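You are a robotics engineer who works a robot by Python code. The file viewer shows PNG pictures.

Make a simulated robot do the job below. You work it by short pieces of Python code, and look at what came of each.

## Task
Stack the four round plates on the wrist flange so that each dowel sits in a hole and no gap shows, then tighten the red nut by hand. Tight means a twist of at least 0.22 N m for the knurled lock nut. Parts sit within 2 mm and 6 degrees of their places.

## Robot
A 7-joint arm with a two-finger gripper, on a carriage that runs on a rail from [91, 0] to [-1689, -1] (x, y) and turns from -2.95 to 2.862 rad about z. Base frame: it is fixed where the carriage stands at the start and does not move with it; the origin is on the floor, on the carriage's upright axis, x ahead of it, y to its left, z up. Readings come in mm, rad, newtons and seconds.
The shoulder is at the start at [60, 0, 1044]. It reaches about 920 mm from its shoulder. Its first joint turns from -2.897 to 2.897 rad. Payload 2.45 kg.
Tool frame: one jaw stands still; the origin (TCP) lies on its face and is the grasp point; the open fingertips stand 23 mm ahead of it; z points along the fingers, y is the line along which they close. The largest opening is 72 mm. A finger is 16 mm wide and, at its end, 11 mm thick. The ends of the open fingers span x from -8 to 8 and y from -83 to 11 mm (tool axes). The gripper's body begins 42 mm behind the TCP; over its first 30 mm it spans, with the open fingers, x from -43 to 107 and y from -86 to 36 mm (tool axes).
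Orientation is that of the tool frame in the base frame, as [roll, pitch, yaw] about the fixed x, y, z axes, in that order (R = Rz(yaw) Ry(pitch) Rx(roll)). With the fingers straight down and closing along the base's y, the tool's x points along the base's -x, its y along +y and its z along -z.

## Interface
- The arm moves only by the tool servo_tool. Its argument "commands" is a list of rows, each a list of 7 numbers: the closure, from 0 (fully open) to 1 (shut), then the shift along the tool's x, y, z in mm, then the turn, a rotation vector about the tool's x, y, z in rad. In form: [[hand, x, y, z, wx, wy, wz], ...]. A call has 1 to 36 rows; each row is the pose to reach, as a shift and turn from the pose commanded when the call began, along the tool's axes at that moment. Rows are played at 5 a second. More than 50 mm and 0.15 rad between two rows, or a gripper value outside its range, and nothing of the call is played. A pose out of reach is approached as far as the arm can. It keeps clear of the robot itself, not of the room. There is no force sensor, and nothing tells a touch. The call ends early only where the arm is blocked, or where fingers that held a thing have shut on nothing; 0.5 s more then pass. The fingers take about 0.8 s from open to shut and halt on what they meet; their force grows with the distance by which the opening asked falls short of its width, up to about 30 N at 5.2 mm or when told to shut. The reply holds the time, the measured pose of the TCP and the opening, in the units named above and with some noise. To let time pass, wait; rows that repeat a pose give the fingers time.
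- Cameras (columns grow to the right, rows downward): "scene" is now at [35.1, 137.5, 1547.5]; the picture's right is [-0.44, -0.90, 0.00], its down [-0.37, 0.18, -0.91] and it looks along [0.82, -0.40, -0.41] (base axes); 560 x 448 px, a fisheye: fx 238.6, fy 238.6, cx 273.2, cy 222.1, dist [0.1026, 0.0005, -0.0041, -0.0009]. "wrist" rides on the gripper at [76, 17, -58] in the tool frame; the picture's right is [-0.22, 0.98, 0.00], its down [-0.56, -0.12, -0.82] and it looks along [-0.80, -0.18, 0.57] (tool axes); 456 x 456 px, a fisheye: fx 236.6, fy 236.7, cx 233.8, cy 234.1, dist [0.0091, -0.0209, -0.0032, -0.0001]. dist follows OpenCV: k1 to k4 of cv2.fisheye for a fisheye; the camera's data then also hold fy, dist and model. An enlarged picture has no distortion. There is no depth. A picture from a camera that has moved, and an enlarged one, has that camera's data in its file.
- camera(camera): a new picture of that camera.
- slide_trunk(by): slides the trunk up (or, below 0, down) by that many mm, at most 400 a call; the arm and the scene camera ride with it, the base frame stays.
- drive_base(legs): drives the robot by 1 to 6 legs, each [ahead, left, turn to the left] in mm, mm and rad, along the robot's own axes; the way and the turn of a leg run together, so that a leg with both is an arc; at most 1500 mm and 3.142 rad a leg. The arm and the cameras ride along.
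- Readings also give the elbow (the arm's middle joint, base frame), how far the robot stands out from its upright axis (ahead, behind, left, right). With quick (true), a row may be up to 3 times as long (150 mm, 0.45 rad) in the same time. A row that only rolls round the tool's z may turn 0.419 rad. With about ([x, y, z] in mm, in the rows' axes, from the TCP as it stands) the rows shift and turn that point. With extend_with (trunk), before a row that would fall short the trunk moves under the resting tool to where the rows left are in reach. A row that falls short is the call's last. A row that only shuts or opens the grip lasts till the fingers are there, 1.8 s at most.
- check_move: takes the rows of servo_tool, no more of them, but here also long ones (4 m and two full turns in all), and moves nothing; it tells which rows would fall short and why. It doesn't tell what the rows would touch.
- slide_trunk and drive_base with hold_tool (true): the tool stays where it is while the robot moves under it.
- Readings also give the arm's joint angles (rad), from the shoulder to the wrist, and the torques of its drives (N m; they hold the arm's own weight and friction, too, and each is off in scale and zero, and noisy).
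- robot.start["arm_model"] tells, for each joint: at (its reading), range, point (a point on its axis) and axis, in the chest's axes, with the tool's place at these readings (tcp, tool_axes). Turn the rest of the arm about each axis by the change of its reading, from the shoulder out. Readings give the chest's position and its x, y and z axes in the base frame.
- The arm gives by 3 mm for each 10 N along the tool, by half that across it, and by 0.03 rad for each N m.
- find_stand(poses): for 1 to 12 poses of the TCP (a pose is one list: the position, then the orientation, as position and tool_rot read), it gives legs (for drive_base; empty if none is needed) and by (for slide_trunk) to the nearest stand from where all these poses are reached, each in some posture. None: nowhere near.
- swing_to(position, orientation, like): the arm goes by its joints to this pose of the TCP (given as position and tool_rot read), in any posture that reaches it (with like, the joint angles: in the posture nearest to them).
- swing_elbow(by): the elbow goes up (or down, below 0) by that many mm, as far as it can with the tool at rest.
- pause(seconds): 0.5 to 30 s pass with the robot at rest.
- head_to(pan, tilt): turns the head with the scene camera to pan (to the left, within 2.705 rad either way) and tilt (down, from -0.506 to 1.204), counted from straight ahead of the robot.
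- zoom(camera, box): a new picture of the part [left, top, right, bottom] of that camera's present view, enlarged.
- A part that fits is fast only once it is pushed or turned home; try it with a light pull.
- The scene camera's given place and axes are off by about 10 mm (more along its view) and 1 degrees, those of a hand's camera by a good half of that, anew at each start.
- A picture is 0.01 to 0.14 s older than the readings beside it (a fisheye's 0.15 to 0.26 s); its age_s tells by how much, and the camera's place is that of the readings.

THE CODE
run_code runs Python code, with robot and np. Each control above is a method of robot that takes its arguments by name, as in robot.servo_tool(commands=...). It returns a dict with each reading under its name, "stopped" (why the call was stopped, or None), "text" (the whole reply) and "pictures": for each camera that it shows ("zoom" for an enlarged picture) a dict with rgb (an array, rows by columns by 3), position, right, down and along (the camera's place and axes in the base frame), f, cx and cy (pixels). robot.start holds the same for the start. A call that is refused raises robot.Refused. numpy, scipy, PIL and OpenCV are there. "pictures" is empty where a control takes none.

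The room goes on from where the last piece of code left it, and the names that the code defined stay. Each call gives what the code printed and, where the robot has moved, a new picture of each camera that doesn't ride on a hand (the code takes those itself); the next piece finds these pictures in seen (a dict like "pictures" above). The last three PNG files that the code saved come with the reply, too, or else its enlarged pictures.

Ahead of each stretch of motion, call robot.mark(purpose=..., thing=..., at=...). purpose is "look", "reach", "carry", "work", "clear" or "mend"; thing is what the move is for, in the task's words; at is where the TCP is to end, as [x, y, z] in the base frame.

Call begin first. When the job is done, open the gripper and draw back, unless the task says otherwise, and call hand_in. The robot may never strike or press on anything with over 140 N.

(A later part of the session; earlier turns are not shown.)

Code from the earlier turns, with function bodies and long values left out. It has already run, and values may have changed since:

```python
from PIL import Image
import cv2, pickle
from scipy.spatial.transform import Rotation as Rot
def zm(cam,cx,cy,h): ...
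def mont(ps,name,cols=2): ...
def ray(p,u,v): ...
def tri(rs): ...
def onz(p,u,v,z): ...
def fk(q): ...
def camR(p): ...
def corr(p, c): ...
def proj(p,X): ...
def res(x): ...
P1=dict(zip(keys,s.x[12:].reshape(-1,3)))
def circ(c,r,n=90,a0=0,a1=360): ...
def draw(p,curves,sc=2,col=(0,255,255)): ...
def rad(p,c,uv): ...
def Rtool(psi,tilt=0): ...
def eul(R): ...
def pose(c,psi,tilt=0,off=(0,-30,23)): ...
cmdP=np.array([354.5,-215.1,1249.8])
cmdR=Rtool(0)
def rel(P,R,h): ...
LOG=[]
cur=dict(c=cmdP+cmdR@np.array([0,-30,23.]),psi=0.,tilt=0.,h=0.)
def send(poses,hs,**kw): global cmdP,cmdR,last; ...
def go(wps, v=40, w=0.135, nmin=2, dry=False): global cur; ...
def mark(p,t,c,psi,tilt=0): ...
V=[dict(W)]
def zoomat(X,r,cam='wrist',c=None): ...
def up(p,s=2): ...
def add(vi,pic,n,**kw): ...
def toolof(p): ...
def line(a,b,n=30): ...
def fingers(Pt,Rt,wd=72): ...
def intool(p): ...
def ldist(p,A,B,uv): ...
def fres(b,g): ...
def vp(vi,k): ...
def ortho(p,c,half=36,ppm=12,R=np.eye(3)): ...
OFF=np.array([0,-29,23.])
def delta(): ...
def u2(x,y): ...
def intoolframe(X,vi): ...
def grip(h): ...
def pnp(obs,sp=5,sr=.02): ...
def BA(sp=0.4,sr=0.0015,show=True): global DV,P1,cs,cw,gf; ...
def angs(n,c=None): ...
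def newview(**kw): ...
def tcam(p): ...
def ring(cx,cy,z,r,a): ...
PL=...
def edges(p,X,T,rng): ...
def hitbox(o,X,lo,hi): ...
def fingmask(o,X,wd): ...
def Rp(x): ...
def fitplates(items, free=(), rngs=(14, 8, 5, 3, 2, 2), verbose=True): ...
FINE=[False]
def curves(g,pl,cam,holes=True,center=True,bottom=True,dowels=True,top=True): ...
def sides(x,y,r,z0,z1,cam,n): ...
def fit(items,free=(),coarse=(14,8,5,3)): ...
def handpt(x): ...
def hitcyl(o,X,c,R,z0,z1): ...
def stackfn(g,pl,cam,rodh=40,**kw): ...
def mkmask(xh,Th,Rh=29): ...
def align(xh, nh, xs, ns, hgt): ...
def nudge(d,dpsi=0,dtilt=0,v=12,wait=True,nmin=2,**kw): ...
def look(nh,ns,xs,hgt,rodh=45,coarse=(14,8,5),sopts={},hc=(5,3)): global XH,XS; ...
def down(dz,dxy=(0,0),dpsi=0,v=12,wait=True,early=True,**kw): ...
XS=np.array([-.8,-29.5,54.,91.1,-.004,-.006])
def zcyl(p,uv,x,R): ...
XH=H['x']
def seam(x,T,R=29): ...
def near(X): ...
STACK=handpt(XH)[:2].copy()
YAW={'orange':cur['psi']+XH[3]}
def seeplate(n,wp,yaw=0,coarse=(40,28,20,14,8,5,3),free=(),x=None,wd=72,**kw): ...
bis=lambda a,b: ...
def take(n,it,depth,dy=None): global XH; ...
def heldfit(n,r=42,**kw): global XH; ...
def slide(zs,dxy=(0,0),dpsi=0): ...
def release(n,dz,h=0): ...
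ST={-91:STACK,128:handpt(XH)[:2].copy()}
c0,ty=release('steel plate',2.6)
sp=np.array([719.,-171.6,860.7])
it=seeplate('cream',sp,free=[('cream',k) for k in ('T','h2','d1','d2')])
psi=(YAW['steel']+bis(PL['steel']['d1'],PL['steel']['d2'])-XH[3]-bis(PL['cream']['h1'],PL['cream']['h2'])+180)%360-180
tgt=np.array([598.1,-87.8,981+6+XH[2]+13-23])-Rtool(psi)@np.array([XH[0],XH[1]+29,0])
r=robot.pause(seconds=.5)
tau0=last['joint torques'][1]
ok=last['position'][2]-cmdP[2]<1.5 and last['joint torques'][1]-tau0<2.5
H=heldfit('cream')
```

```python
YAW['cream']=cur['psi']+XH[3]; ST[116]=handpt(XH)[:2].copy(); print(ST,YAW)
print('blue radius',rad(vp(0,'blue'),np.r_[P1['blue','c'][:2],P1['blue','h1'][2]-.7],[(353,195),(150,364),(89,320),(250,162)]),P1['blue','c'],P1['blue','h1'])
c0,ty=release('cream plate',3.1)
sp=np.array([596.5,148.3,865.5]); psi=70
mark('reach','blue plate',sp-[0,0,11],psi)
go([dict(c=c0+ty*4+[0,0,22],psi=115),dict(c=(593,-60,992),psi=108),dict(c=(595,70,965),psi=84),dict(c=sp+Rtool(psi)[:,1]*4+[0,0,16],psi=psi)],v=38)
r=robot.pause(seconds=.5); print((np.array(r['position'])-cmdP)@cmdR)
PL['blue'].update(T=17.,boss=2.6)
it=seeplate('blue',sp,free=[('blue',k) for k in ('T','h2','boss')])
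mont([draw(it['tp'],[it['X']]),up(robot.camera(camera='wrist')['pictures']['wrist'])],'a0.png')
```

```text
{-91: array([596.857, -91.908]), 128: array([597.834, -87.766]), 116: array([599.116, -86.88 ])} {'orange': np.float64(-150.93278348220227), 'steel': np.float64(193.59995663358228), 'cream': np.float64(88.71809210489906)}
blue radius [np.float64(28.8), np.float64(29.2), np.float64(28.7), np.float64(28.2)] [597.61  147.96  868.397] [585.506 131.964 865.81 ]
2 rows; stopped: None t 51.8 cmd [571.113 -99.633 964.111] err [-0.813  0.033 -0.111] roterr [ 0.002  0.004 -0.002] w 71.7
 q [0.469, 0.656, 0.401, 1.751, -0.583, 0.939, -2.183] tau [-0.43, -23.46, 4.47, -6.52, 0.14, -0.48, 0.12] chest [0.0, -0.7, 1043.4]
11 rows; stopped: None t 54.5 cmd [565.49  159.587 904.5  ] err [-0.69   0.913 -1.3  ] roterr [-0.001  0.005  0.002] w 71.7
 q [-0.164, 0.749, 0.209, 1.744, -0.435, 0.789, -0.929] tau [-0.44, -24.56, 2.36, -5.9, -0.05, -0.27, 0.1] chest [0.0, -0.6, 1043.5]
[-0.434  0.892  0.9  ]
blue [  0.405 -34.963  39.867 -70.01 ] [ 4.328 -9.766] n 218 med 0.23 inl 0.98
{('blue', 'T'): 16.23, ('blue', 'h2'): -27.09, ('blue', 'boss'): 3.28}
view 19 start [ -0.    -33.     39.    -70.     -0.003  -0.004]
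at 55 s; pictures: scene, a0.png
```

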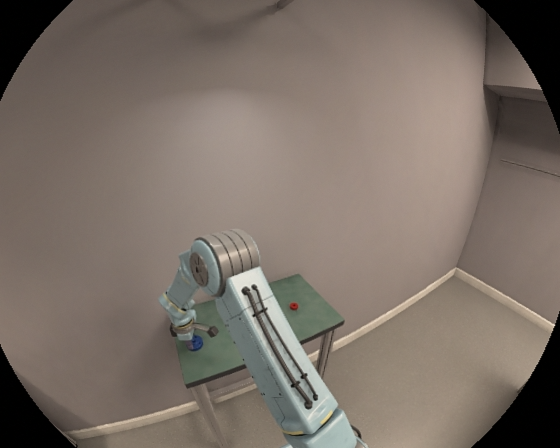

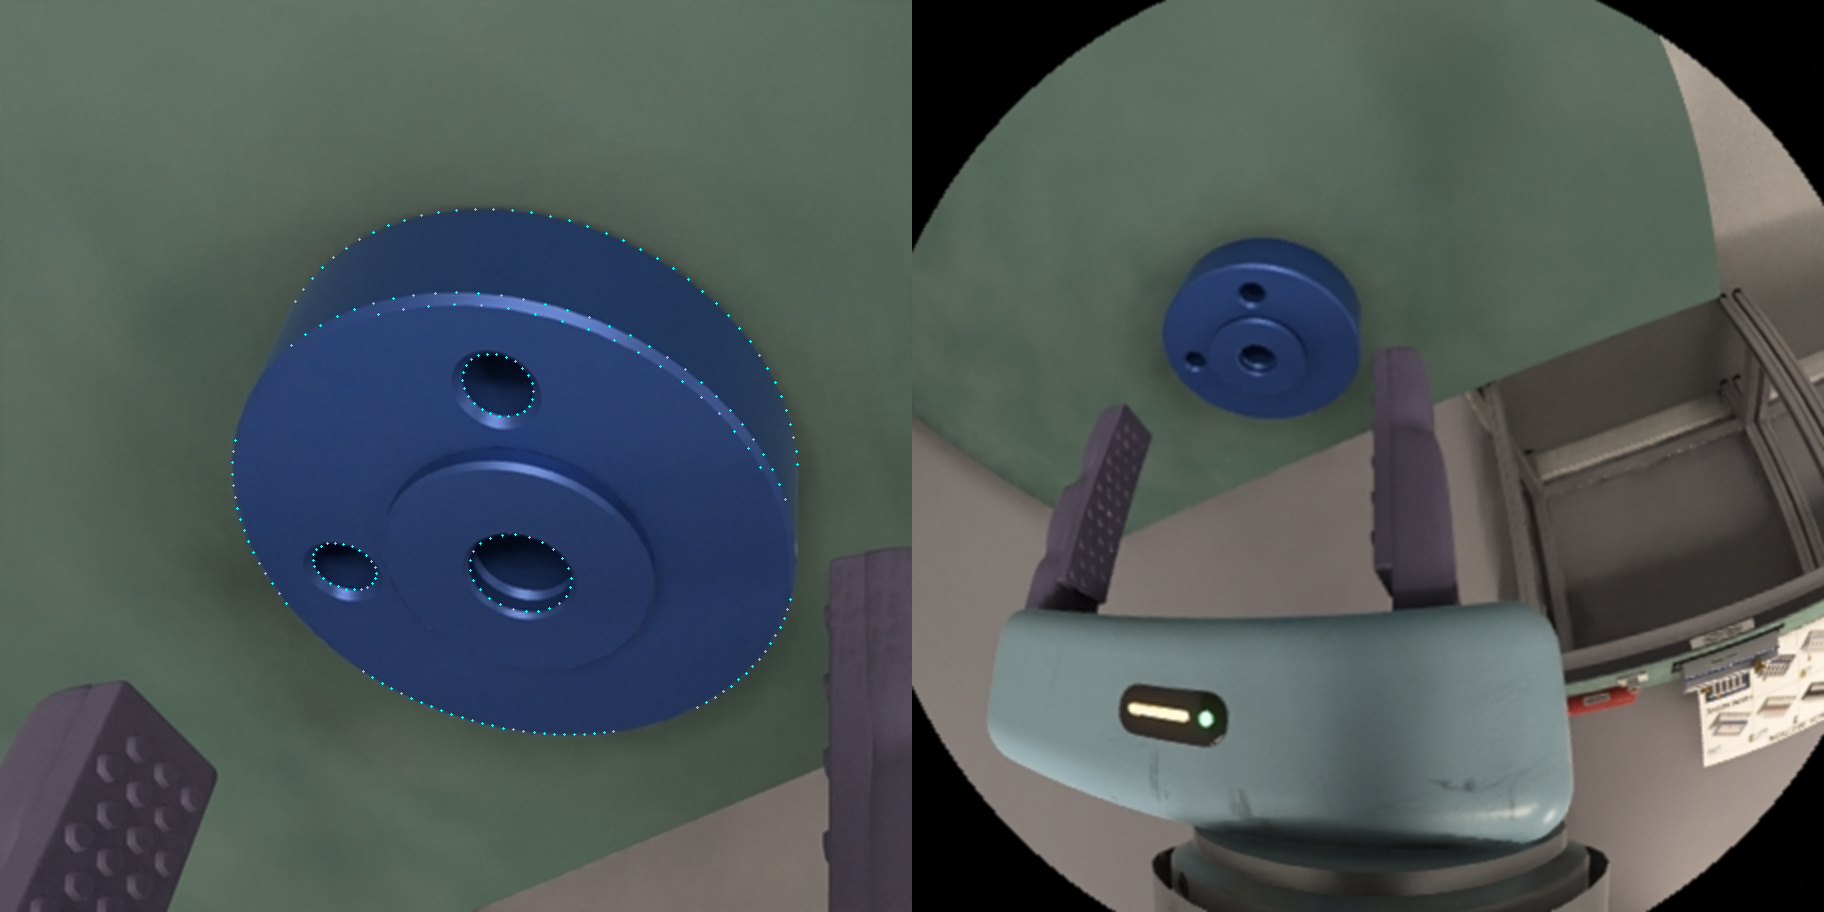

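```python
H=take('blue',it,10.7,dy=-3.6); Image.fromarray(draw(H['tp'],[H['X']])).save('a1.png')
assert 55<last['width']<59 and abs(XH[0])<2.5 and abs(XH[2]-12.3)<3
psi=(YAW['cream']+bis(PL['cream']['d1'],PL['cream']['d2'])-XH[3]-bis(PL['blue']['h1'],PL['blue']['h2'])+180)%360-180; print('psi',psi)
assert 120<psi<134
tgt=np.array([598.1,-87.5,981+6+XH[2]+16-23])-Rtool(psi)@np.array([XH[0],XH[1]+29,0])
mark('carry','blue plate',[*tgt[:2],955],psi)
go([dict(c=cur['c']+[0,-2,25],psi=71),dict(c=(597,70,965),psi=92),dict(c=(598,-25,1003),psi=115),dict(c=tgt,psi=psi)],v=35)
r=robot.pause(seconds=.5); print((np.array(r['position'])-cmdP)@cmdR)
look('blue','cream',np.r_[XH[:2],cmdP[2]-949.2,YAW['cream']-psi,-.003,-.002],31.2,rodh=10,coarse=(40,28,20,14,8,5))
```

```text
4 rows; stopped: None t 56.2 cmd [568.734 157.975 876.933] err [-0.134  0.525  0.767] roterr [-0.001  0.005  0.002] w 68.7
 q [-0.166, 0.801, 0.199, 1.738, -0.435, 0.733, -0.908] tau [-0.53, -24.49, 2.38, -5.41, -0.04, -0.26, 0.1] chest [-0.1, -0.6, 1043.5]
1 rows; stopped: None t 56.9 cmd [568.734 157.975 876.933] err [-0.034  0.425  0.667] roterr [-0.002  0.003  0.002] w 56.7
 q [-0.166, 0.801, 0.199, 1.738, -0.435, 0.731, -0.908] tau [-0.2, -25.14, 2.65, -5.18, -0.07, -0.21, 0.07] chest [0.0, -0.6, 1043.5]
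blue [ -0.179 -29.688  12.902 -70.084] [ 2.874 -7.332] n 193 med 0.25 inl 0.96
view 20 start [  0.    -29.5    12.3   -70.01    0.004  -0.01 ]
psi 127.10685447369434
12 rows; stopped: None t 59.7 cmd [ 574.531 -105.554 1015.902] err [-3.231  0.054 -1.102] roterr [-0.     0.    -0.004] w 56.7
 q [0.529, 0.599, 0.478, 1.689, -0.625, 1.094, -2.436] tau [-0.86, -22.69, 3.66, -7.37, 0.0, -0.22, 0.08] chest [0.1, -0.6, 1043.5]
[-2.311  2.303  1.002]
blue [ -0.221 -29.656  12.949 -70.016] [ 3.618 -8.285] n 188 med 0.25 inl 0.99
cream [  0.258 -31.453  66.177 -38.59 ] [-11.251  -2.586] n 114 med 0.24 inl 0.93
view 21
offset [ 0.694 -2.09   5.8  ] dpsi -0.27 tilt [-14.869   5.7  ]
at 60 s; pictures: scene, a1.png, a0.png
```

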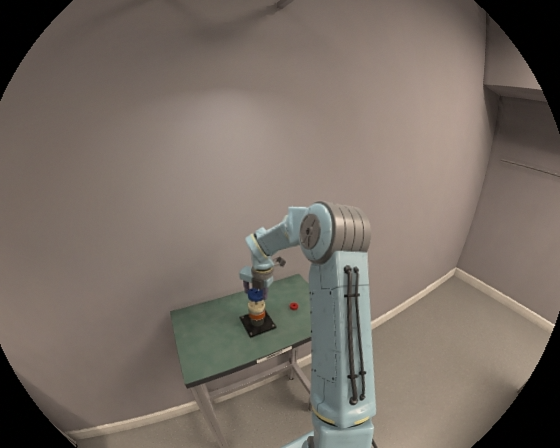

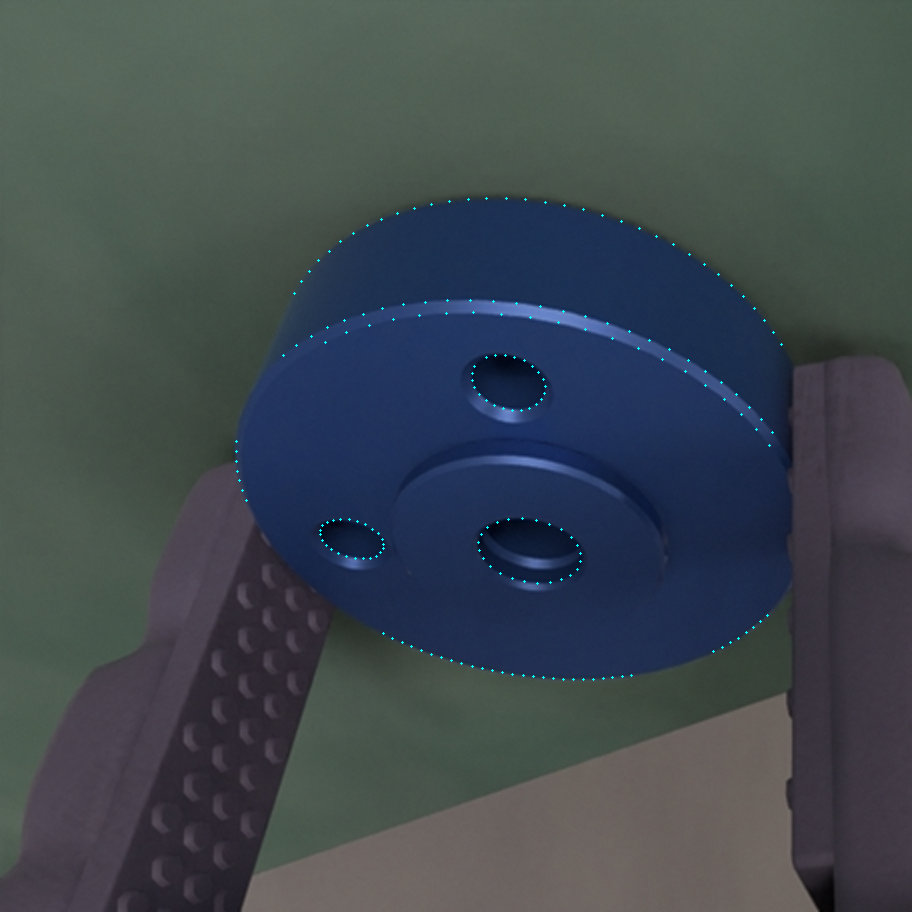

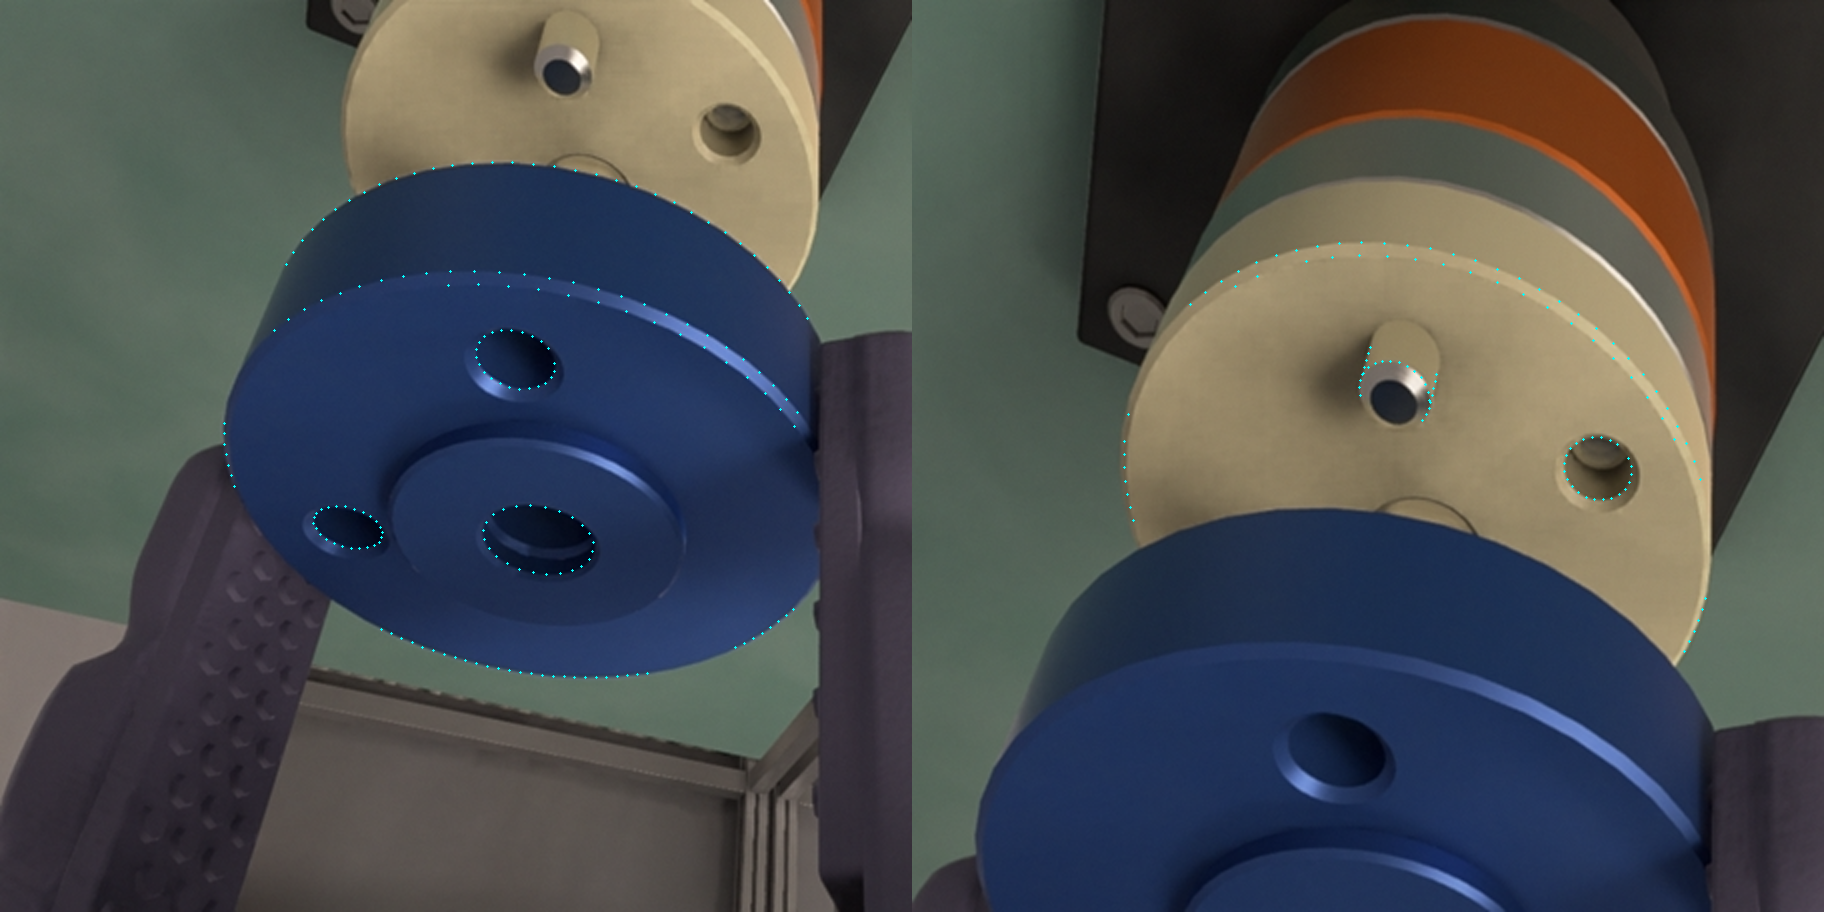

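```python
slide([1.5,3],(-.2,-.7),dpsi=-.2)
print((np.array(last['position'])-cmdP)@cmdR)
look('blue','cream',np.r_[XH[:2],XS[2]-2.5,XS[3]+.2,-.003,-.002],31.2,rodh=10,coarse=(20,14,8,5))
```

```text
2 rows; stopped: None t 60.9 cmd [ 574.908 -104.891 1012.902] err [-0.808  0.491 -0.402] roterr [-0.001 -0.    -0.001] w 56.7
 q [0.524, 0.602, 0.476, 1.691, -0.627, 1.089, -2.428] tau [-0.45, -22.2, 4.13, -7.16, 0.0, -0.36, 0.12] chest [0.1, -0.6, 1043.5]
  settled err [-0.908  0.491 -0.402] tau [-0.2, -22.56, 4.3, -7.42, 0.05, -0.22, 0.08] w 56.7
[-0.878  0.351  0.402]
blue [ -0.211 -29.656  12.938 -70.   ] [ 3.524 -7.964] n 189 med 0.25 inl 0.98
cream [  1.069 -29.879  64.066 -38.552] [-15.722  -1.556] n 115 med 0.25 inl 0.93
view 22
offset [ 1.457 -0.657  3.701] dpsi -0.25 tilt [-19.246   6.409]
at 61 s; pictures: scene, a0.png
```

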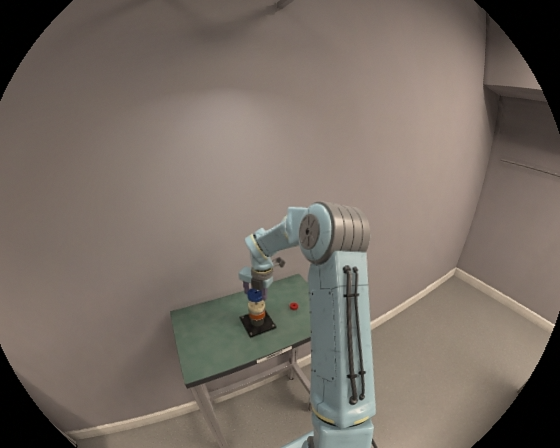

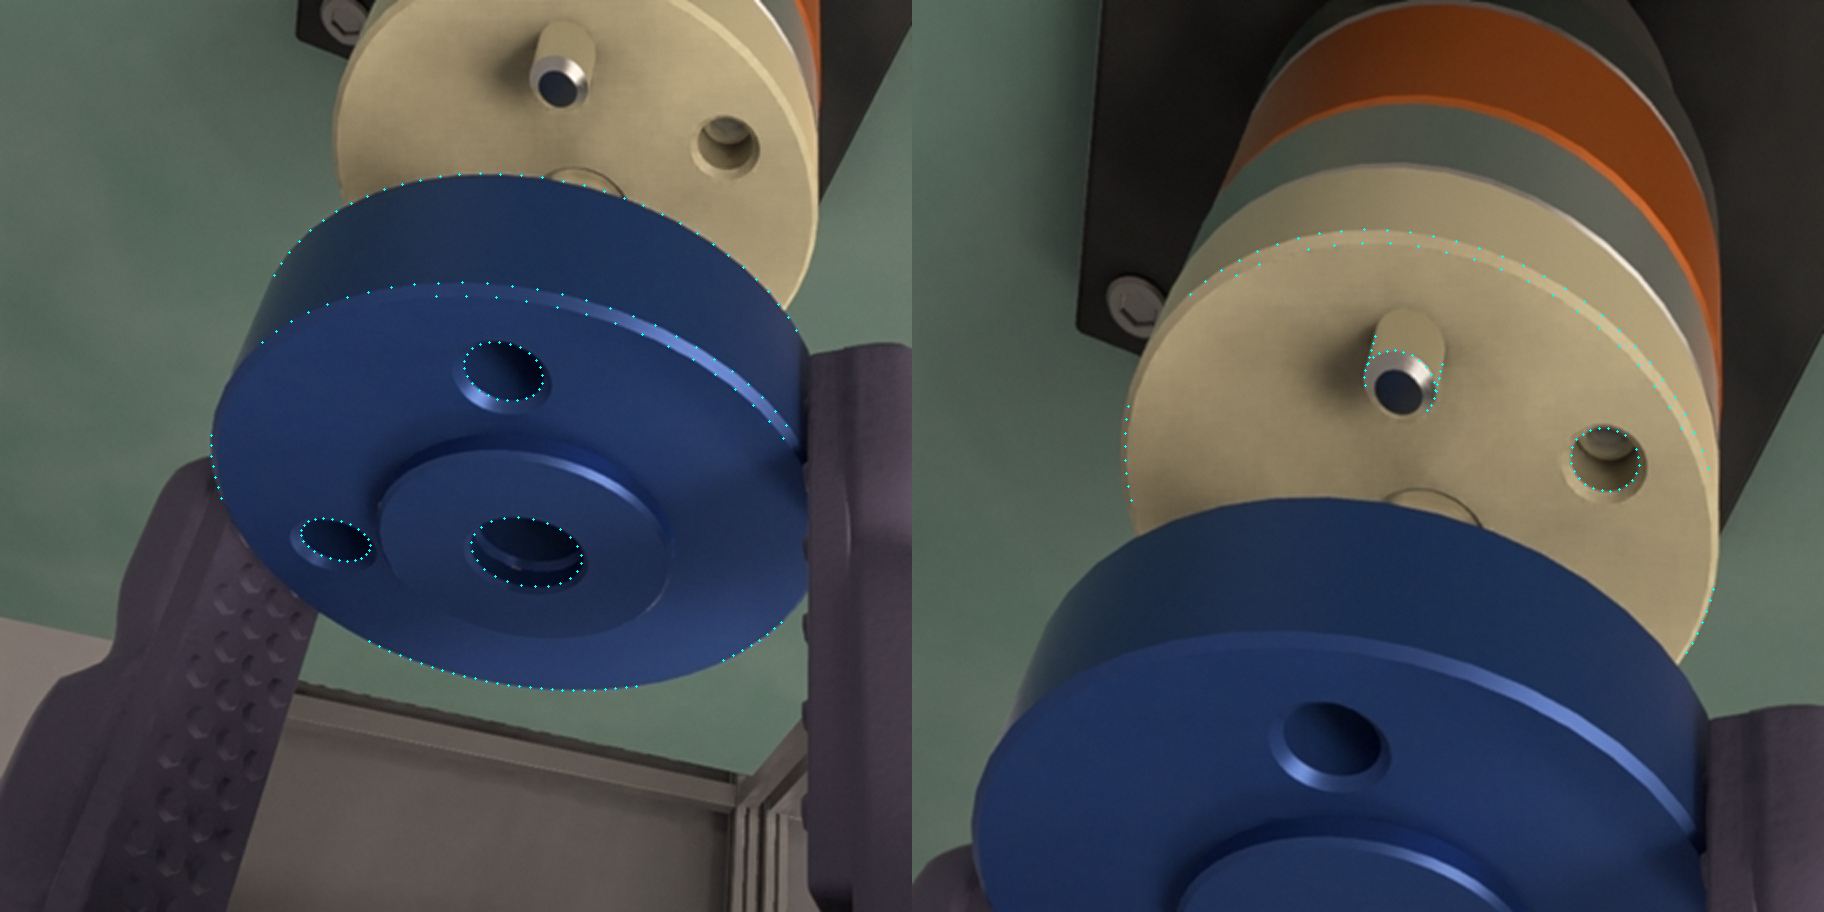

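```python
tau0=last['joint torques'][1]
slide([1,3,6,9,12],(.9,-.1))
ok=last['position'][2]-cmdP[2]<1.5 and last['joint torques'][1]-tau0<2.5; print('entered',ok)
if ok:
    slide([4,9,13,16.5,20,23,26])
H=heldfit('blue')
mont([draw(H['tp'],[near(seam(XH,16.1)),near(seam(XH,29.1))],col=(255,0,0)),cv2.resize(zoomat((599,-89,935),65,'scene')['rgb'],(912,912),interpolation=cv2.INTER_CUBIC)],'a0.png')
```

```text
5 rows; stopped: None t 62.8 cmd [ 575.528 -105.55  1000.902] err [ 0.172 -1.15   0.098] roterr [-0.001 -0.    -0.001] w 56.7
 q [0.522, 0.621, 0.469, 1.696, -0.628, 1.061, -2.412] tau [-0.13, -22.26, 4.08, -7.16, 0.06, -0.2, 0.02] chest [0.0, -0.6, 1043.5]
  settled err [ 0.172 -1.25   0.098] tau [-0.36, -23.0, 4.39, -7.13, 0.03, -0.2, 0.04] w 56.7
entered True
7 rows; stopped: None t 64.9 cmd [ 575.528 -105.55   974.902] err [-1.228 -0.05   4.298] roterr [-0.001 -0.004 -0.002] w 56.7
 q [0.513, 0.653, 0.457, 1.723, -0.63, 0.995, -2.372] tau [-0.26, -18.18, 3.67, -4.86, 0.04, -0.2, 0.0] chest [-0.4, -0.6, 1043.7]
  settled err [-1.228  0.05   4.298] tau [-0.53, -19.12, 3.53, -4.78, 0.04, -0.27, 0.07] w 56.7
blue [ -0.228 -29.653  12.953 -70.035] [ 3.983 -7.262] n 154 med 0.25 inl 0.99
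at 65 s; pictures: scene, a0.png
```

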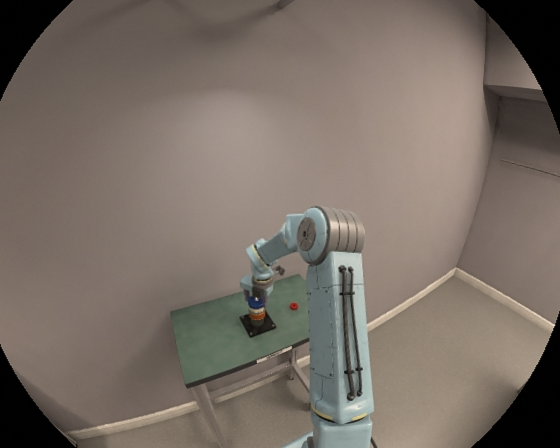

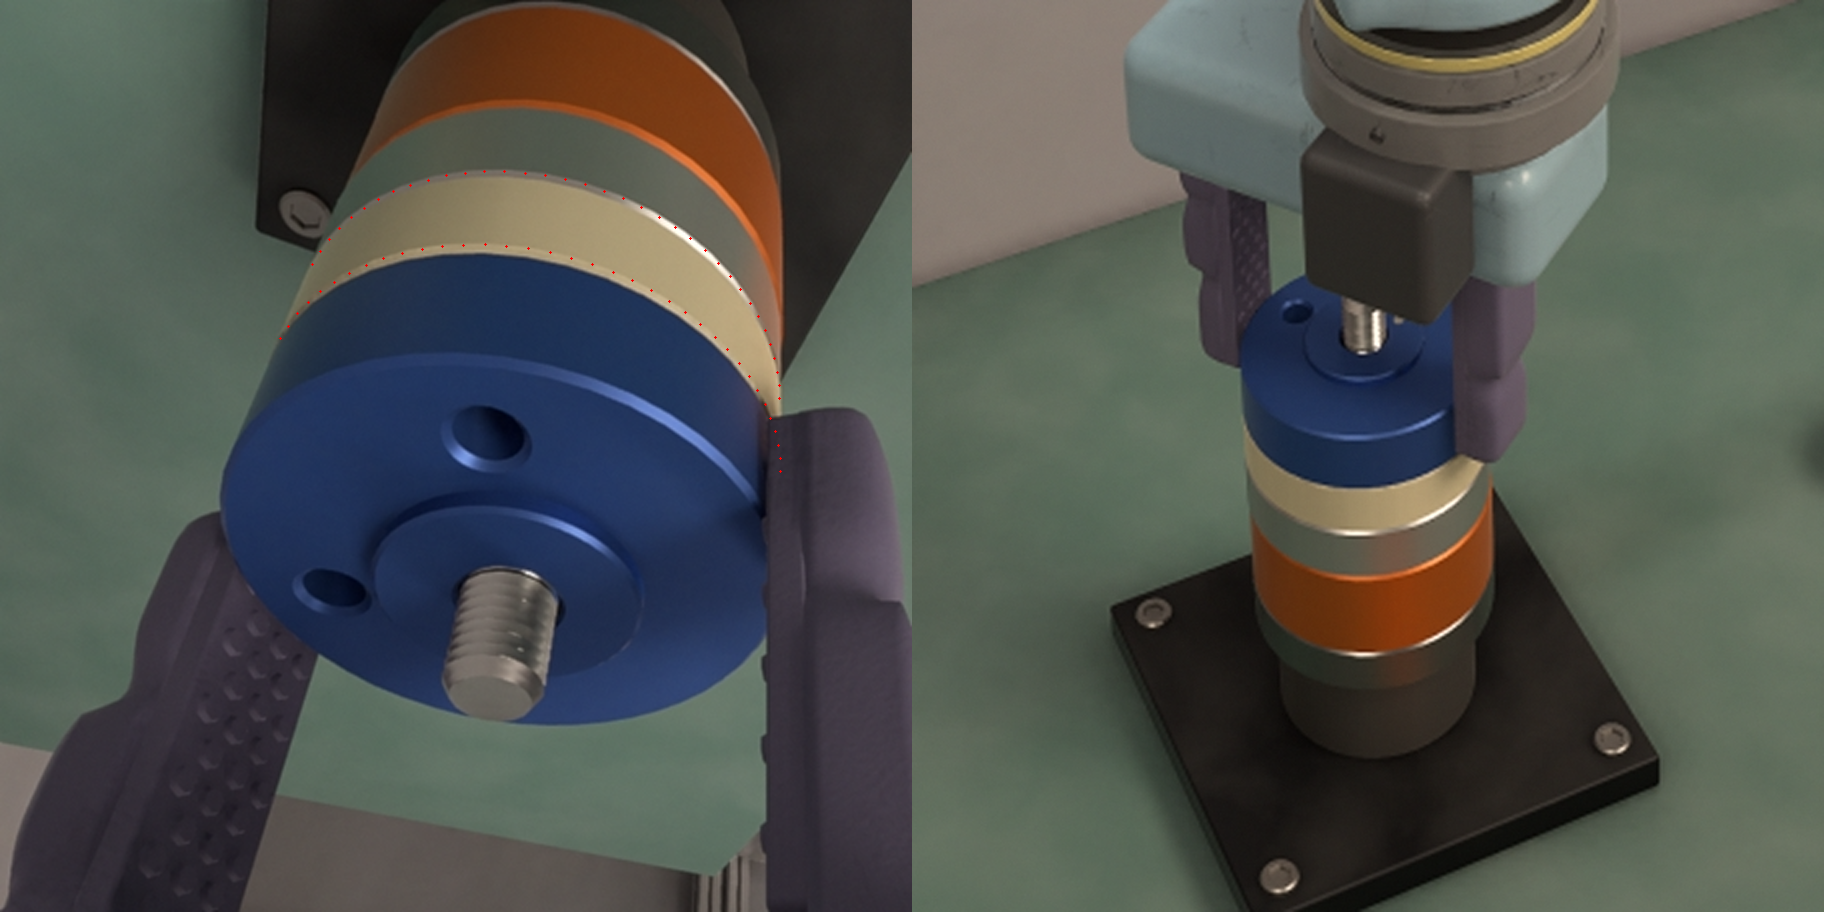

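```python
print('rod tip over blue top',zcyl(V[-1]['held'],u2(492,698),XH,0), 'blue top z',(np.array(last['position'])+cmdR@XH[:3]))
YAW['blue']=cur['psi']+XH[3]; ST[127]=handpt(XH)[:2].copy(); print(ST,YAW)
c0,ty=release('blue plate',4.2)
sp=np.array([607.3,-248.5,865.3]); psi=127
mark('reach','red nut',sp-Rtool(psi)[:,1]*12.5-[0,0,10],psi)
go([dict(c=c0+ty*4+[0,0,28]),dict(c=(606,-115,992)),dict(c=(614,-200,965),h=.2),dict(c=sp+Rtool(psi)[:,1]*(4-12.5)+[0,0,12],psi=psi,h=.36)],v=35)
OFF=np.array([0,-16.5,23.]); cur['c']=cmdP+cmdR@OFF
r=robot.pause(seconds=.5); print((np.array(r['position'])-cmdP)@cmdR)
vi=newview(nut=(sp-[0,0,6],26)); print(vi)
xn=np.r_[(sp-cmdP)@cmdR,0,-.002,-.004]
mont([draw(tcam(V[vi]['nut']),[circ(xn,16.5,60),circ(xn,5,20)]),cv2.resize(zoomat((599,-89,935),65,'scene')['rgb'],(912,912),interpolation=cv2.INTER_CUBIC)],'a0.png')
```

```text
rod tip over blue top [-0.063  0.076 15.2  ] blue top z [597.874 -87.61  966.247]
{-91: array([596.857, -91.908]), 128: array([597.834, -87.766]), 116: array([599.116, -86.88 ]), 127: array([599.102, -87.561])} {'orange': np.float64(-150.93278348220227), 'steel': np.float64(193.59995663358228), 'cream': np.float64(88.71809210489906), 'blue': np.float64(56.872043729881)}
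2 rows; stopped: None t 66.4 cmd [ 574.329 -106.451  979.102] err [-1.129  0.351  0.898] roterr [-0.001 -0.003 -0.002] w 71.9
 q [0.517, 0.649, 0.459, 1.723, -0.63, 0.997, -2.375] tau [-0.31, -22.71, 4.15, -6.7, 0.06, -0.26, 0.08] chest [0.0, -0.6, 1043.5]
9 rows; stopped: None t 68.7 cmd [ 590.928 -260.837  900.3  ] err [-1.128  0.837 -0.8  ] roterr [ 0.006  0.001 -0.003] w 46.9
 q [0.696, 0.899, 0.401, 1.482, -0.679, 0.99, -2.628] tau [0.06, -27.01, 4.43, -6.25, 0.09, -0.23, 0.1] chest [-0.1, -0.6, 1043.5]
[-1.427  0.337  0.6  ]
24
at 69 s; pictures: scene, a0.png
```

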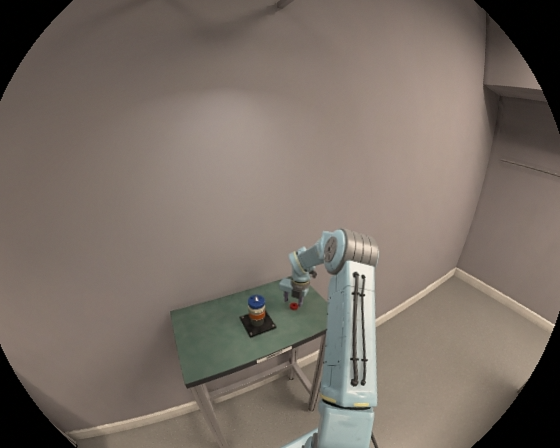

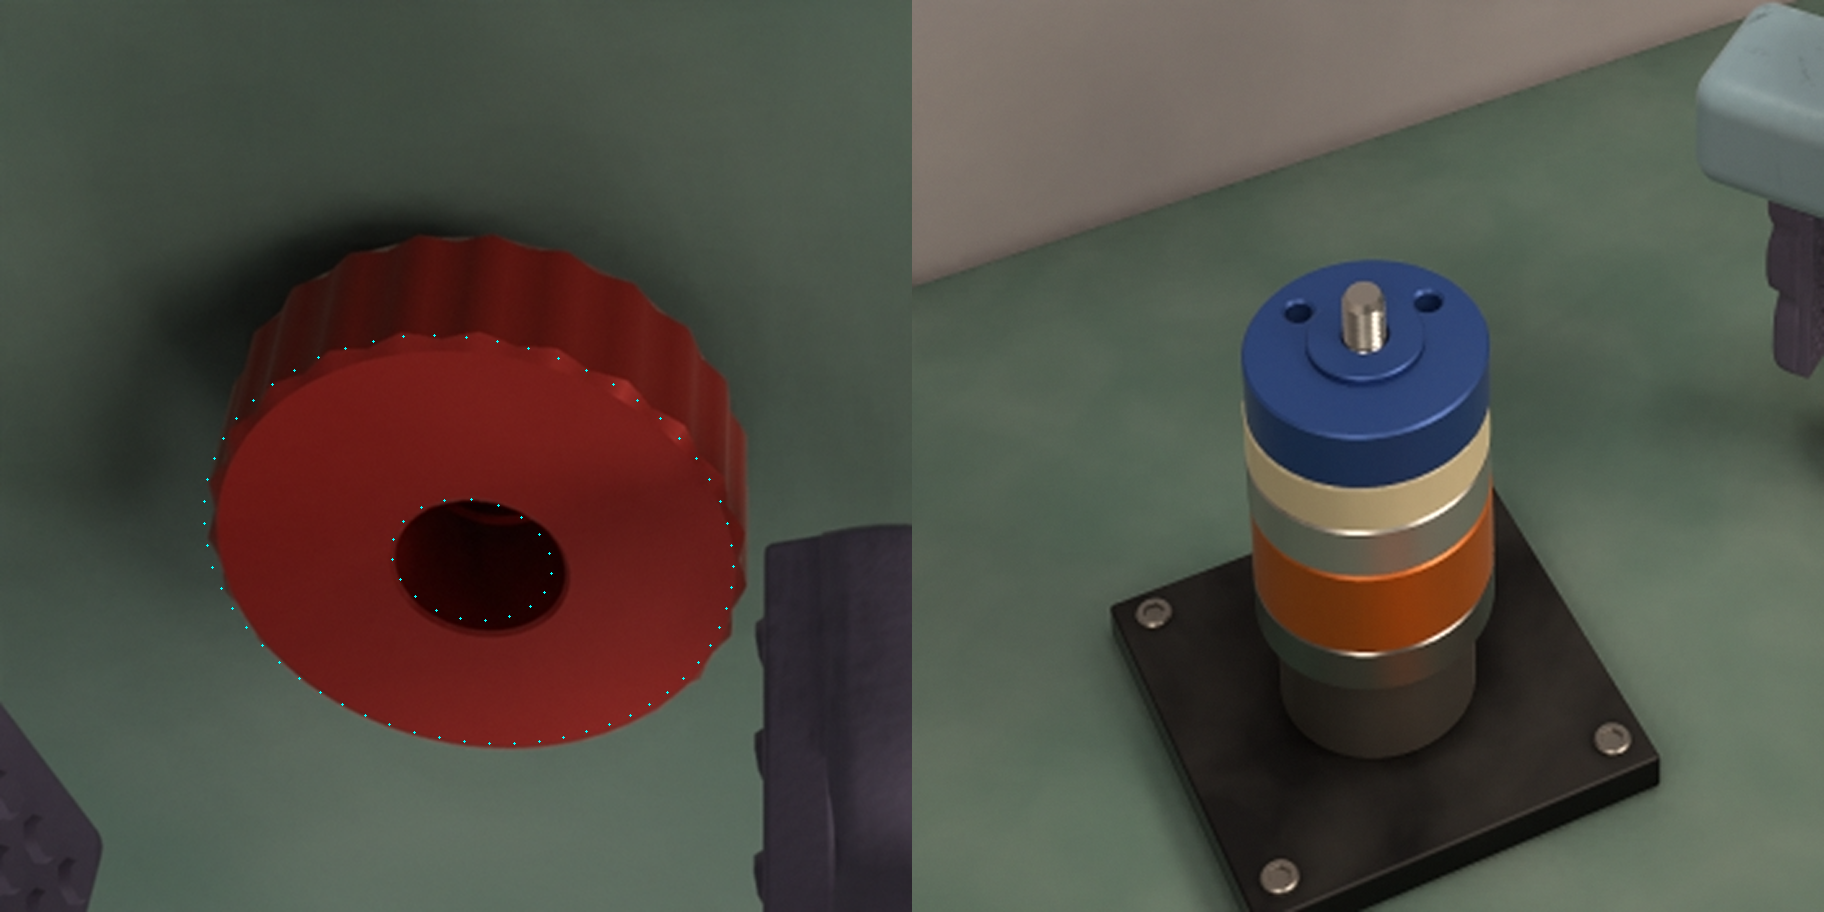

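```python
PL['nut']=dict(T=16.,r=16.,rb=5.5)
def nutfn(g,pl,cam,**kw):
    az=np.arctan2(cam[1],cam[0]); out=[]
    for z,r,a0,a1,n in [(0,pl['r'],135,225,40),(0,pl['rb'],-50,50,14),(-.3,pl['rb']-.3,90,270,24),(0,pl['r'],-120,120,60)]:
        a=az+np.radians(np.linspace(a0,a1,n)); out.append((ring(0,0,z,r,a),np.c_[-np.sin(a),np.cos(a),0*a]))
    return np.vstack([o[0] for o in out]),np.vstack([o[1] for o in out])
def bright(im,g=.6): return (255*(im/255.)**g).astype(np.uint8)
p=tcam(V[24]['nut']); zt=34.4
c=onz(p,*u2(481,568),zt); print(c,[np.linalg.norm(onz(p,*u2(*uv),zt)-c).round(2) for uv in [(500,748),(440,351),(218,520),(733,570),(480,501),(392,560),(571,575)]])
nudge([c[0]-.7,c[1]+18.6,zt-11+.3],v=14,wait=False,h=.44); grip(.7)
vi=newview(nut=(handpt([0,-17,16]),26)); print(vi)
xn=np.r_[0,-17,11,0,-.002,-.004]
mont([draw(tcam(V[vi]['nut']),[circ(xn,16,60),circ(xn,5.5,20)]),cv2.resize(zoomat((607,-248,875),50,'scene')['rgb'],(912,912),interpolation=cv2.INTER_CUBIC)],'a0.png')
```

```text
[ -0.159 -19.895  34.4  ] [np.float64(16.38), np.float64(15.92), np.float64(16.14), np.float64(15.91), np.float64(5.33), np.float64(5.54), np.float64(5.66)]
4 rows; stopped: None t 70.4 cmd [ 591.445 -259.372  876.6  ] err [-0.145  0.972 -1.1  ] roterr [ 0.006  0.001 -0.003] w 40.9
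 q [0.686, 0.935, 0.391, 1.487, -0.682, 0.942, -2.599] tau [-0.73, -26.83, 4.51, -6.18, 0.03, -0.31, 0.1] chest [0.0, -0.6, 1043.5]
1 rows; stopped: None t 71.1 cmd [ 591.445 -259.372  876.6  ] err [-0.345  1.572  1.2  ] roterr [ 0.006  0.001 -0.003] w 32.8
 q [0.686, 0.934, 0.391, 1.487, -0.682, 0.942, -2.599] tau [0.41, -26.1, 4.22, -5.6, 0.02, -0.17, 0.03] chest [0.0, -0.6, 1043.5]
25
at 71 s; pictures: scene, a0.png
```

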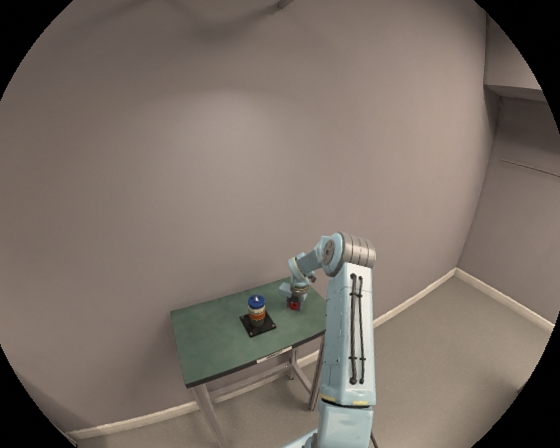

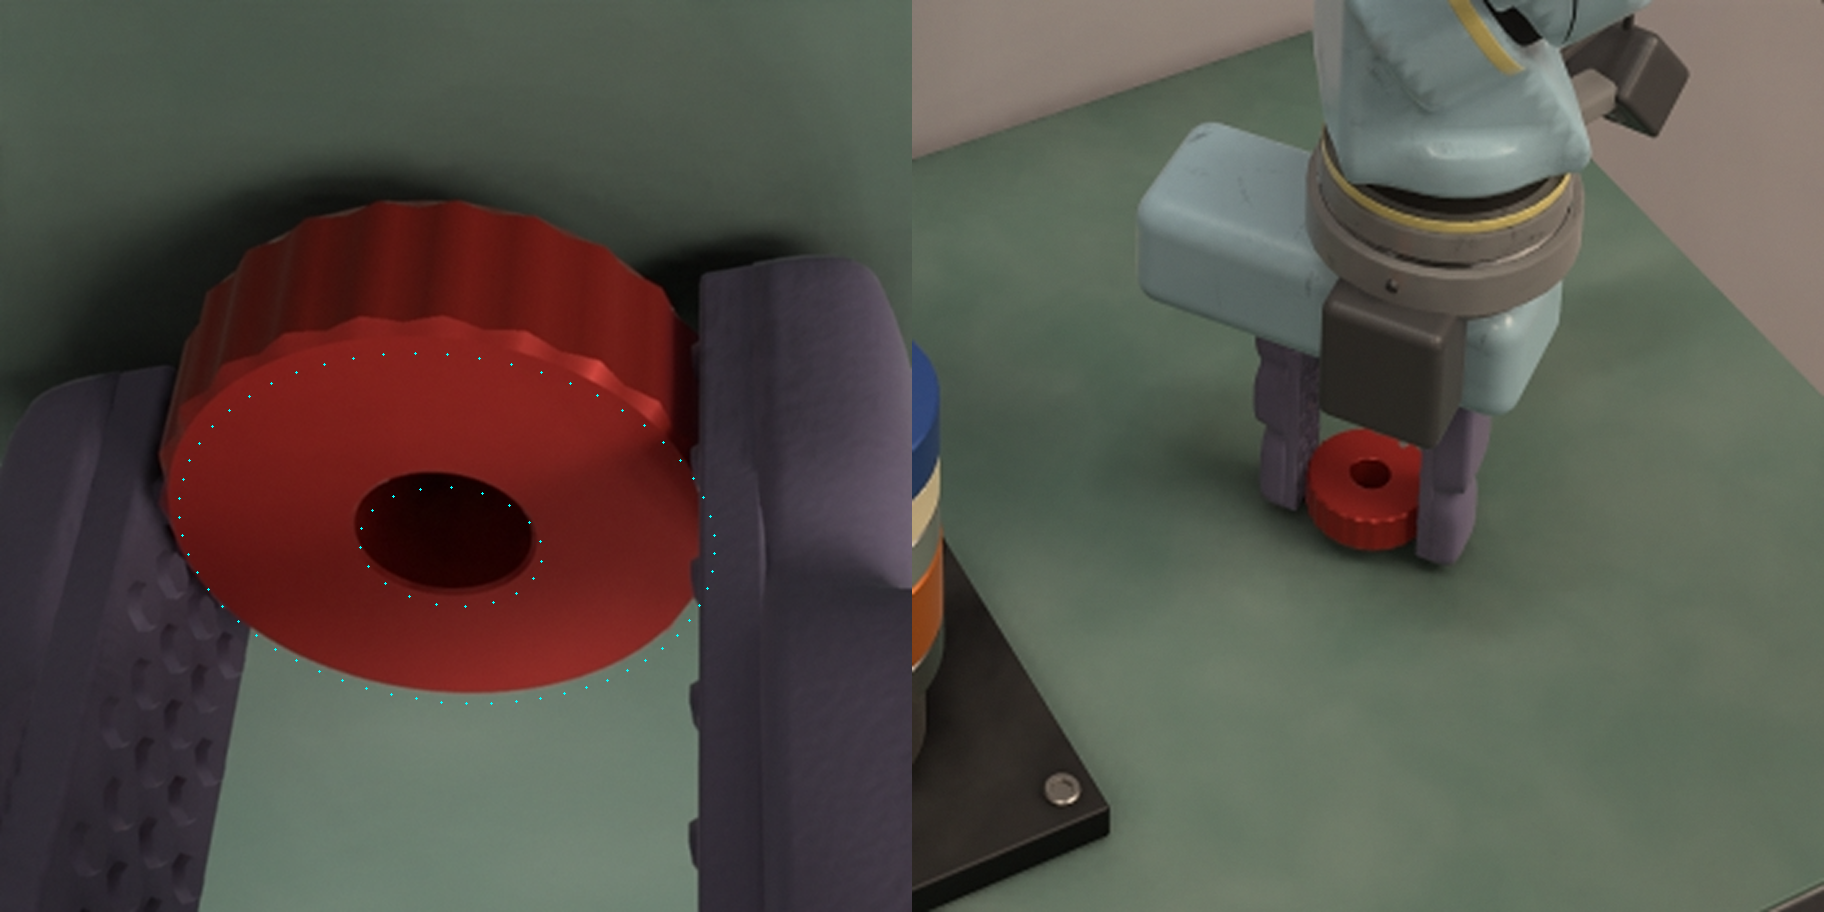

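```python
N0=fit([dict(p=V[24]['nut'],n='nut',x=np.r_[-.2,-19.9,34.4,0,-.002,-.004],fn=nutfn,wd=47,st=.004),dict(p=V[25]['nut'],n='nut',x=np.r_[.6,-17.3,11.8,0,-.002,-.004],fn=nutfn,wd=33,st=.004)],free=[('nut','rb')],coarse=(6,4,3))
XH=N0[1]['x'].copy(); XH[3]=0
for uv in [(362,319),(441,316),(523,331),(600,361)]: print('crest top',zcyl(V[25]['nut'],u2(*uv),XH,17))
for uv in [(386,202),(461,202),(538,217)]: print('crest bottom',zcyl(V[25]['nut'],u2(*uv),XH,17))
Image.fromarray(draw(N0[1]['tp'],[N0[1]['X']])).save('a1.png')
OFF=np.array([XH[0],XH[1],23.]); cur['c']=cmdP+cmdR@OFF
tgt=np.array([598.4,-87.8,981.4+6+XH[2]+16-23]); print(tgt)
for p0 in (150,160):
  print(p0,robot.check_move(commands=[rel(*pose(c,p,0,OFF),.7) for c,p in [(cur['c']+[0,0,100],135),(tgt,p0)]+[(tgt-[0,0,10],p) for p in np.linspace(p0,p0-400,21)]])['text'])
```

```text
nut [  0.506 -19.665  33.35    1.024] [-2.28   3.289] n 121 med 0.02 inl 0.98
nut [  1.455 -16.988  10.813   0.153] [-1.28   3.487] n 108 med 0.03 inl 1.0
{('nut', 'rb'): 5.56}
crest top [-16.94    1.43   -0.343]
crest top [-16.098   5.463  -0.535]
crest top [-14.194   9.355  -0.524]
crest top [-11.228  12.765  -0.55 ]
crest bottom [-16.909   1.754  -9.646]
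crest bottom [-15.987   5.781  -9.709]
crest bottom [-14.018   9.617  -9.807]
[598.4   -87.8   991.213]
150 would fall short: row 14, 15, 16, 17, 18, 19, 20 (row 14: joint 7 at its end (1 is at the shoulder); short by 1.0 mm and 1.937 rad; another posture of the arm reaches the last pose; with extend_with the robot looks for a place from which the rows are in reach)
160 would fall short: row 14, 15, 16, 17, 18, 19, 20 (row 14: joint 7 at its end (1 is at the shoulder); short by 4.0 mm and 2.077 rad; another posture of the arm reaches the last pose; with extend_with the robot looks for a place from which the rows are in reach)
at 71 s; pictures: scene, a1.png
```

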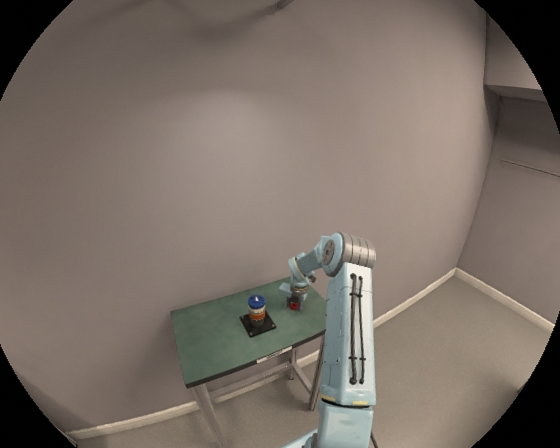

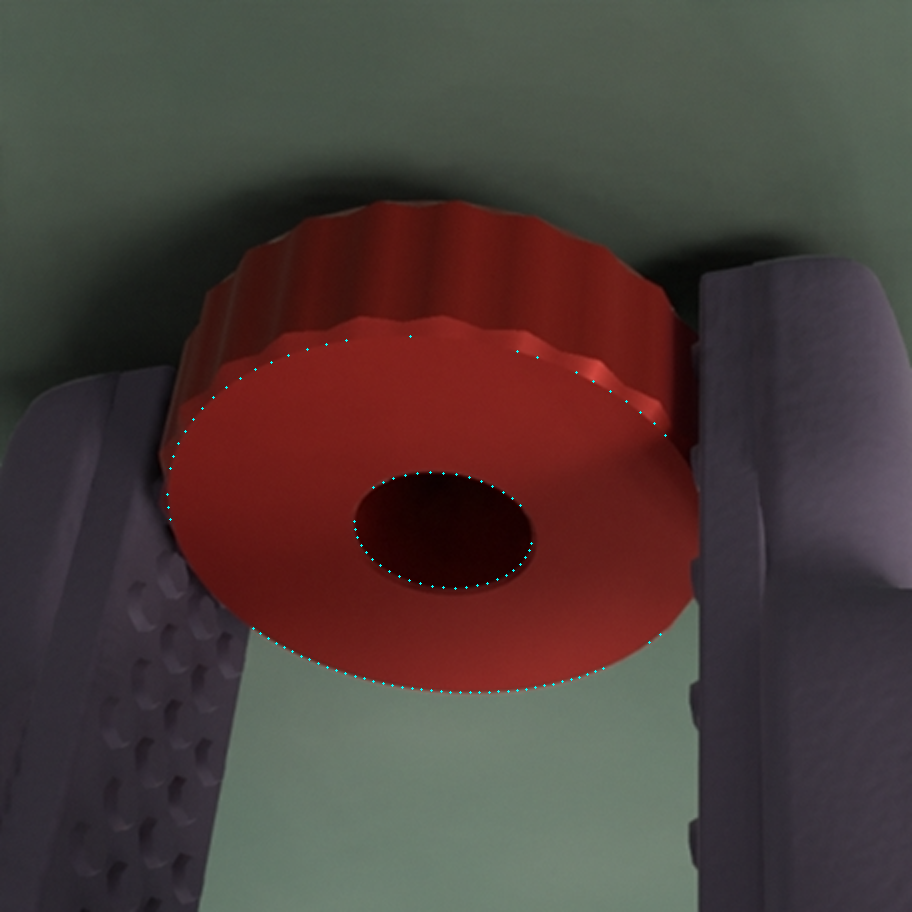

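```python
PL['nut'].update(r=16.2,rb=5.63,T=17.)
XH=fit([dict(p=V[25]['nut'],n='nut',x=np.r_[.5,-17.4,11.7,0,-.002,-.002],fn=nutfn,wd=33,st=.002)],coarse=(4,3))[0]['x']; XH[3]=0
OFF=np.array([XH[0],XH[1],23.]); cur['c']=cmdP+cmdR@OFF
def rowsof(poses,hs):
    rows=[]; prev=np.zeros(3)
    for (P,R),h in zip(poses,hs):
        r=rel(P,R,h); w=np.array(r[4:]); n=np.linalg.norm(w)
        if n>1e-6: w=min([w/n*(n+2*np.pi*k) for k in (-2,-1,0,1)],key=lambda a:np.linalg.norm(a-prev))
        elif np.linalg.norm(prev)>np.pi: w=prev/np.linalg.norm(prev)*2*np.pi
        prev=w; rows.append(r[:4]+list(map(float,w)))
    return rows
def send(poses,hs,**kw):
    global cmdP,cmdR,last
    rows=rowsof(poses,hs); last=robot.servo_tool(commands=rows,**kw)
    cmdP,cmdR=poses[-1][0].copy(),poses[-1][1].copy()
    Rm=Rot.from_euler('xyz',last['tool_rot']).as_matrix()
    LOG.append(dict(cmdP=cmdP.copy(),cmdR=cmdR.copy(),P=np.array(last['position']),R=Rm,q=last['joint angles'],tau=last['joint torques'],width=last['width']))
    print(len(rows),'rows; stopped:',last['stopped'],'t',last['clock'],'cmd',cmdP,'err',np.array(last['position'])-cmdP,'roterr',Rot.from_matrix(Rm@cmdR.T).as_rotvec(),'w',last['width'])
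    print(' q',last['joint angles'],'tau',last['joint torques'])
    if last['stopped']: print(last['text']); raise RuntimeError('stopped')
    return last
tgt=np.array([598.4,-87.8,981.4+6+XH[2]+17-23]); psi=150
ps=[pose(c,p,0,OFF) for c,p in [(cur['c']+[0,0,100],135),(tgt,psi)]+[(tgt-[0,0,10],p) for p in np.linspace(psi,psi-400,21)]]
print(robot.check_move(commands=rowsof(ps,[.7]*len(ps)))['text'])
mark('carry','red nut',tgt-[0,0,12],psi)
go([dict(c=cur['c']+[0,2,28]),dict(c=(604,-195,965),psi=135),dict(c=(600,-130,1004),psi=145),dict(c=tgt,psi=psi)],v=35)
r=robot.pause(seconds=.5); print((np.array(r['position'])-cmdP)@cmdR)
def bluefn(g,pl,cam,**kw):
    X,T=curves(g,pl,cam,center=False); az=np.arctan2(cam[1],cam[0]); Xs=[X];Ts=[T]
    for z,r,a0,a1,n in [(-16.1-13+.72,29,-60,60,16),(-16.1-27.1+.72,29,-60,60,16),(-16.1-51.2+.72,29,-60,60,16)]:
        a=az+np.radians(np.linspace(a0,a1,n)); Xs.append(ring(0,0,z,r,a)); Ts.append(np.c_[-np.sin(a),np.cos(a),0*a])
    return (np.vstack(Xs),np.vstack(Ts)) if FINE[0] else (X,T)
def looknut(coarse=(28,20,14,8,5),wd=33,scene=True,xh=None):
    global XH,XS
    if xh is not None: XH=np.array(xh,float)
    xs=np.r_[XH[:2],last['position'][2]-966,YAW['blue']-cur['psi'],-.002,-.003]
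    vi=newview(nut=(handpt(XH)-[0,0,5],26),stack=(handpt(xs)-[0,0,12],46))
    H=fit([dict(p=V[vi]['nut'],n='nut',x=XH.copy(),fn=nutfn,wd=wd,st=.01)],coarse=(12,8,5,3))[0]; XH=H['x']; XH[3]=0
    St=fit([dict(p=V[vi]['stack'],n='blue',x=xs,fn=bluefn,wd=wd,mask=mkmask(XH,11,17),st=.004)],coarse=coarse)[0]; XS=St['x']
    b=Rp(XS).T@(XH[:3]-XS[:3]); off=XS[:3]+Rp(XS)@[0,0,15.2]-(XH[:3]+Rp(XH)@[0,0,-17])
    print('view',vi,'nut top over boss',round(b[2]-3.1,2),'rod tip - nut bottom',off)
    ims=[draw(it['tp'],[it['X']]) for it in (H,St)]; mont([bright(i,.75) for i in ims],'a0.png')
    if scene: Image.fromarray(cv2.resize(zoomat((599,-89,970),50,'scene')['rgb'],(912,912),interpolation=cv2.INTER_CUBIC)).save('a1.png')
looknut()
```

```text
nut [  0.427 -17.433  11.782  -0.153] [-1.645  1.891] n 107 med 0.0 inl 1.0
every row is in reach
9 rows; stopped: None t 73.4 cmd [ 589.314 -102.684 1016.182] err [-0.014  1.084  0.318] roterr [0.001 0.001 0.001] w 32.8
 q [0.559, 0.646, 0.56, 1.628, -0.709, 1.152, -2.801] tau [-0.43, -22.55, 4.89, -7.62, 0.16, -0.08, 0.06]
[-0.381 -1.032 -0.818]
nut [  0.471 -17.264  11.702  -0.372] [-1.609  1.382] n 113 med 0.0 inl 1.0
blue [ -0.068 -16.571  52.111 -93.225] [ 1.766 -6.733] n 181 med 0.23 inl 0.91
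view 26 nut top over boss 37.31 rod tip - nut bottom [-0.46   0.693  8.208]
at 74 s; pictures: scene, a0.png, a1.png
```

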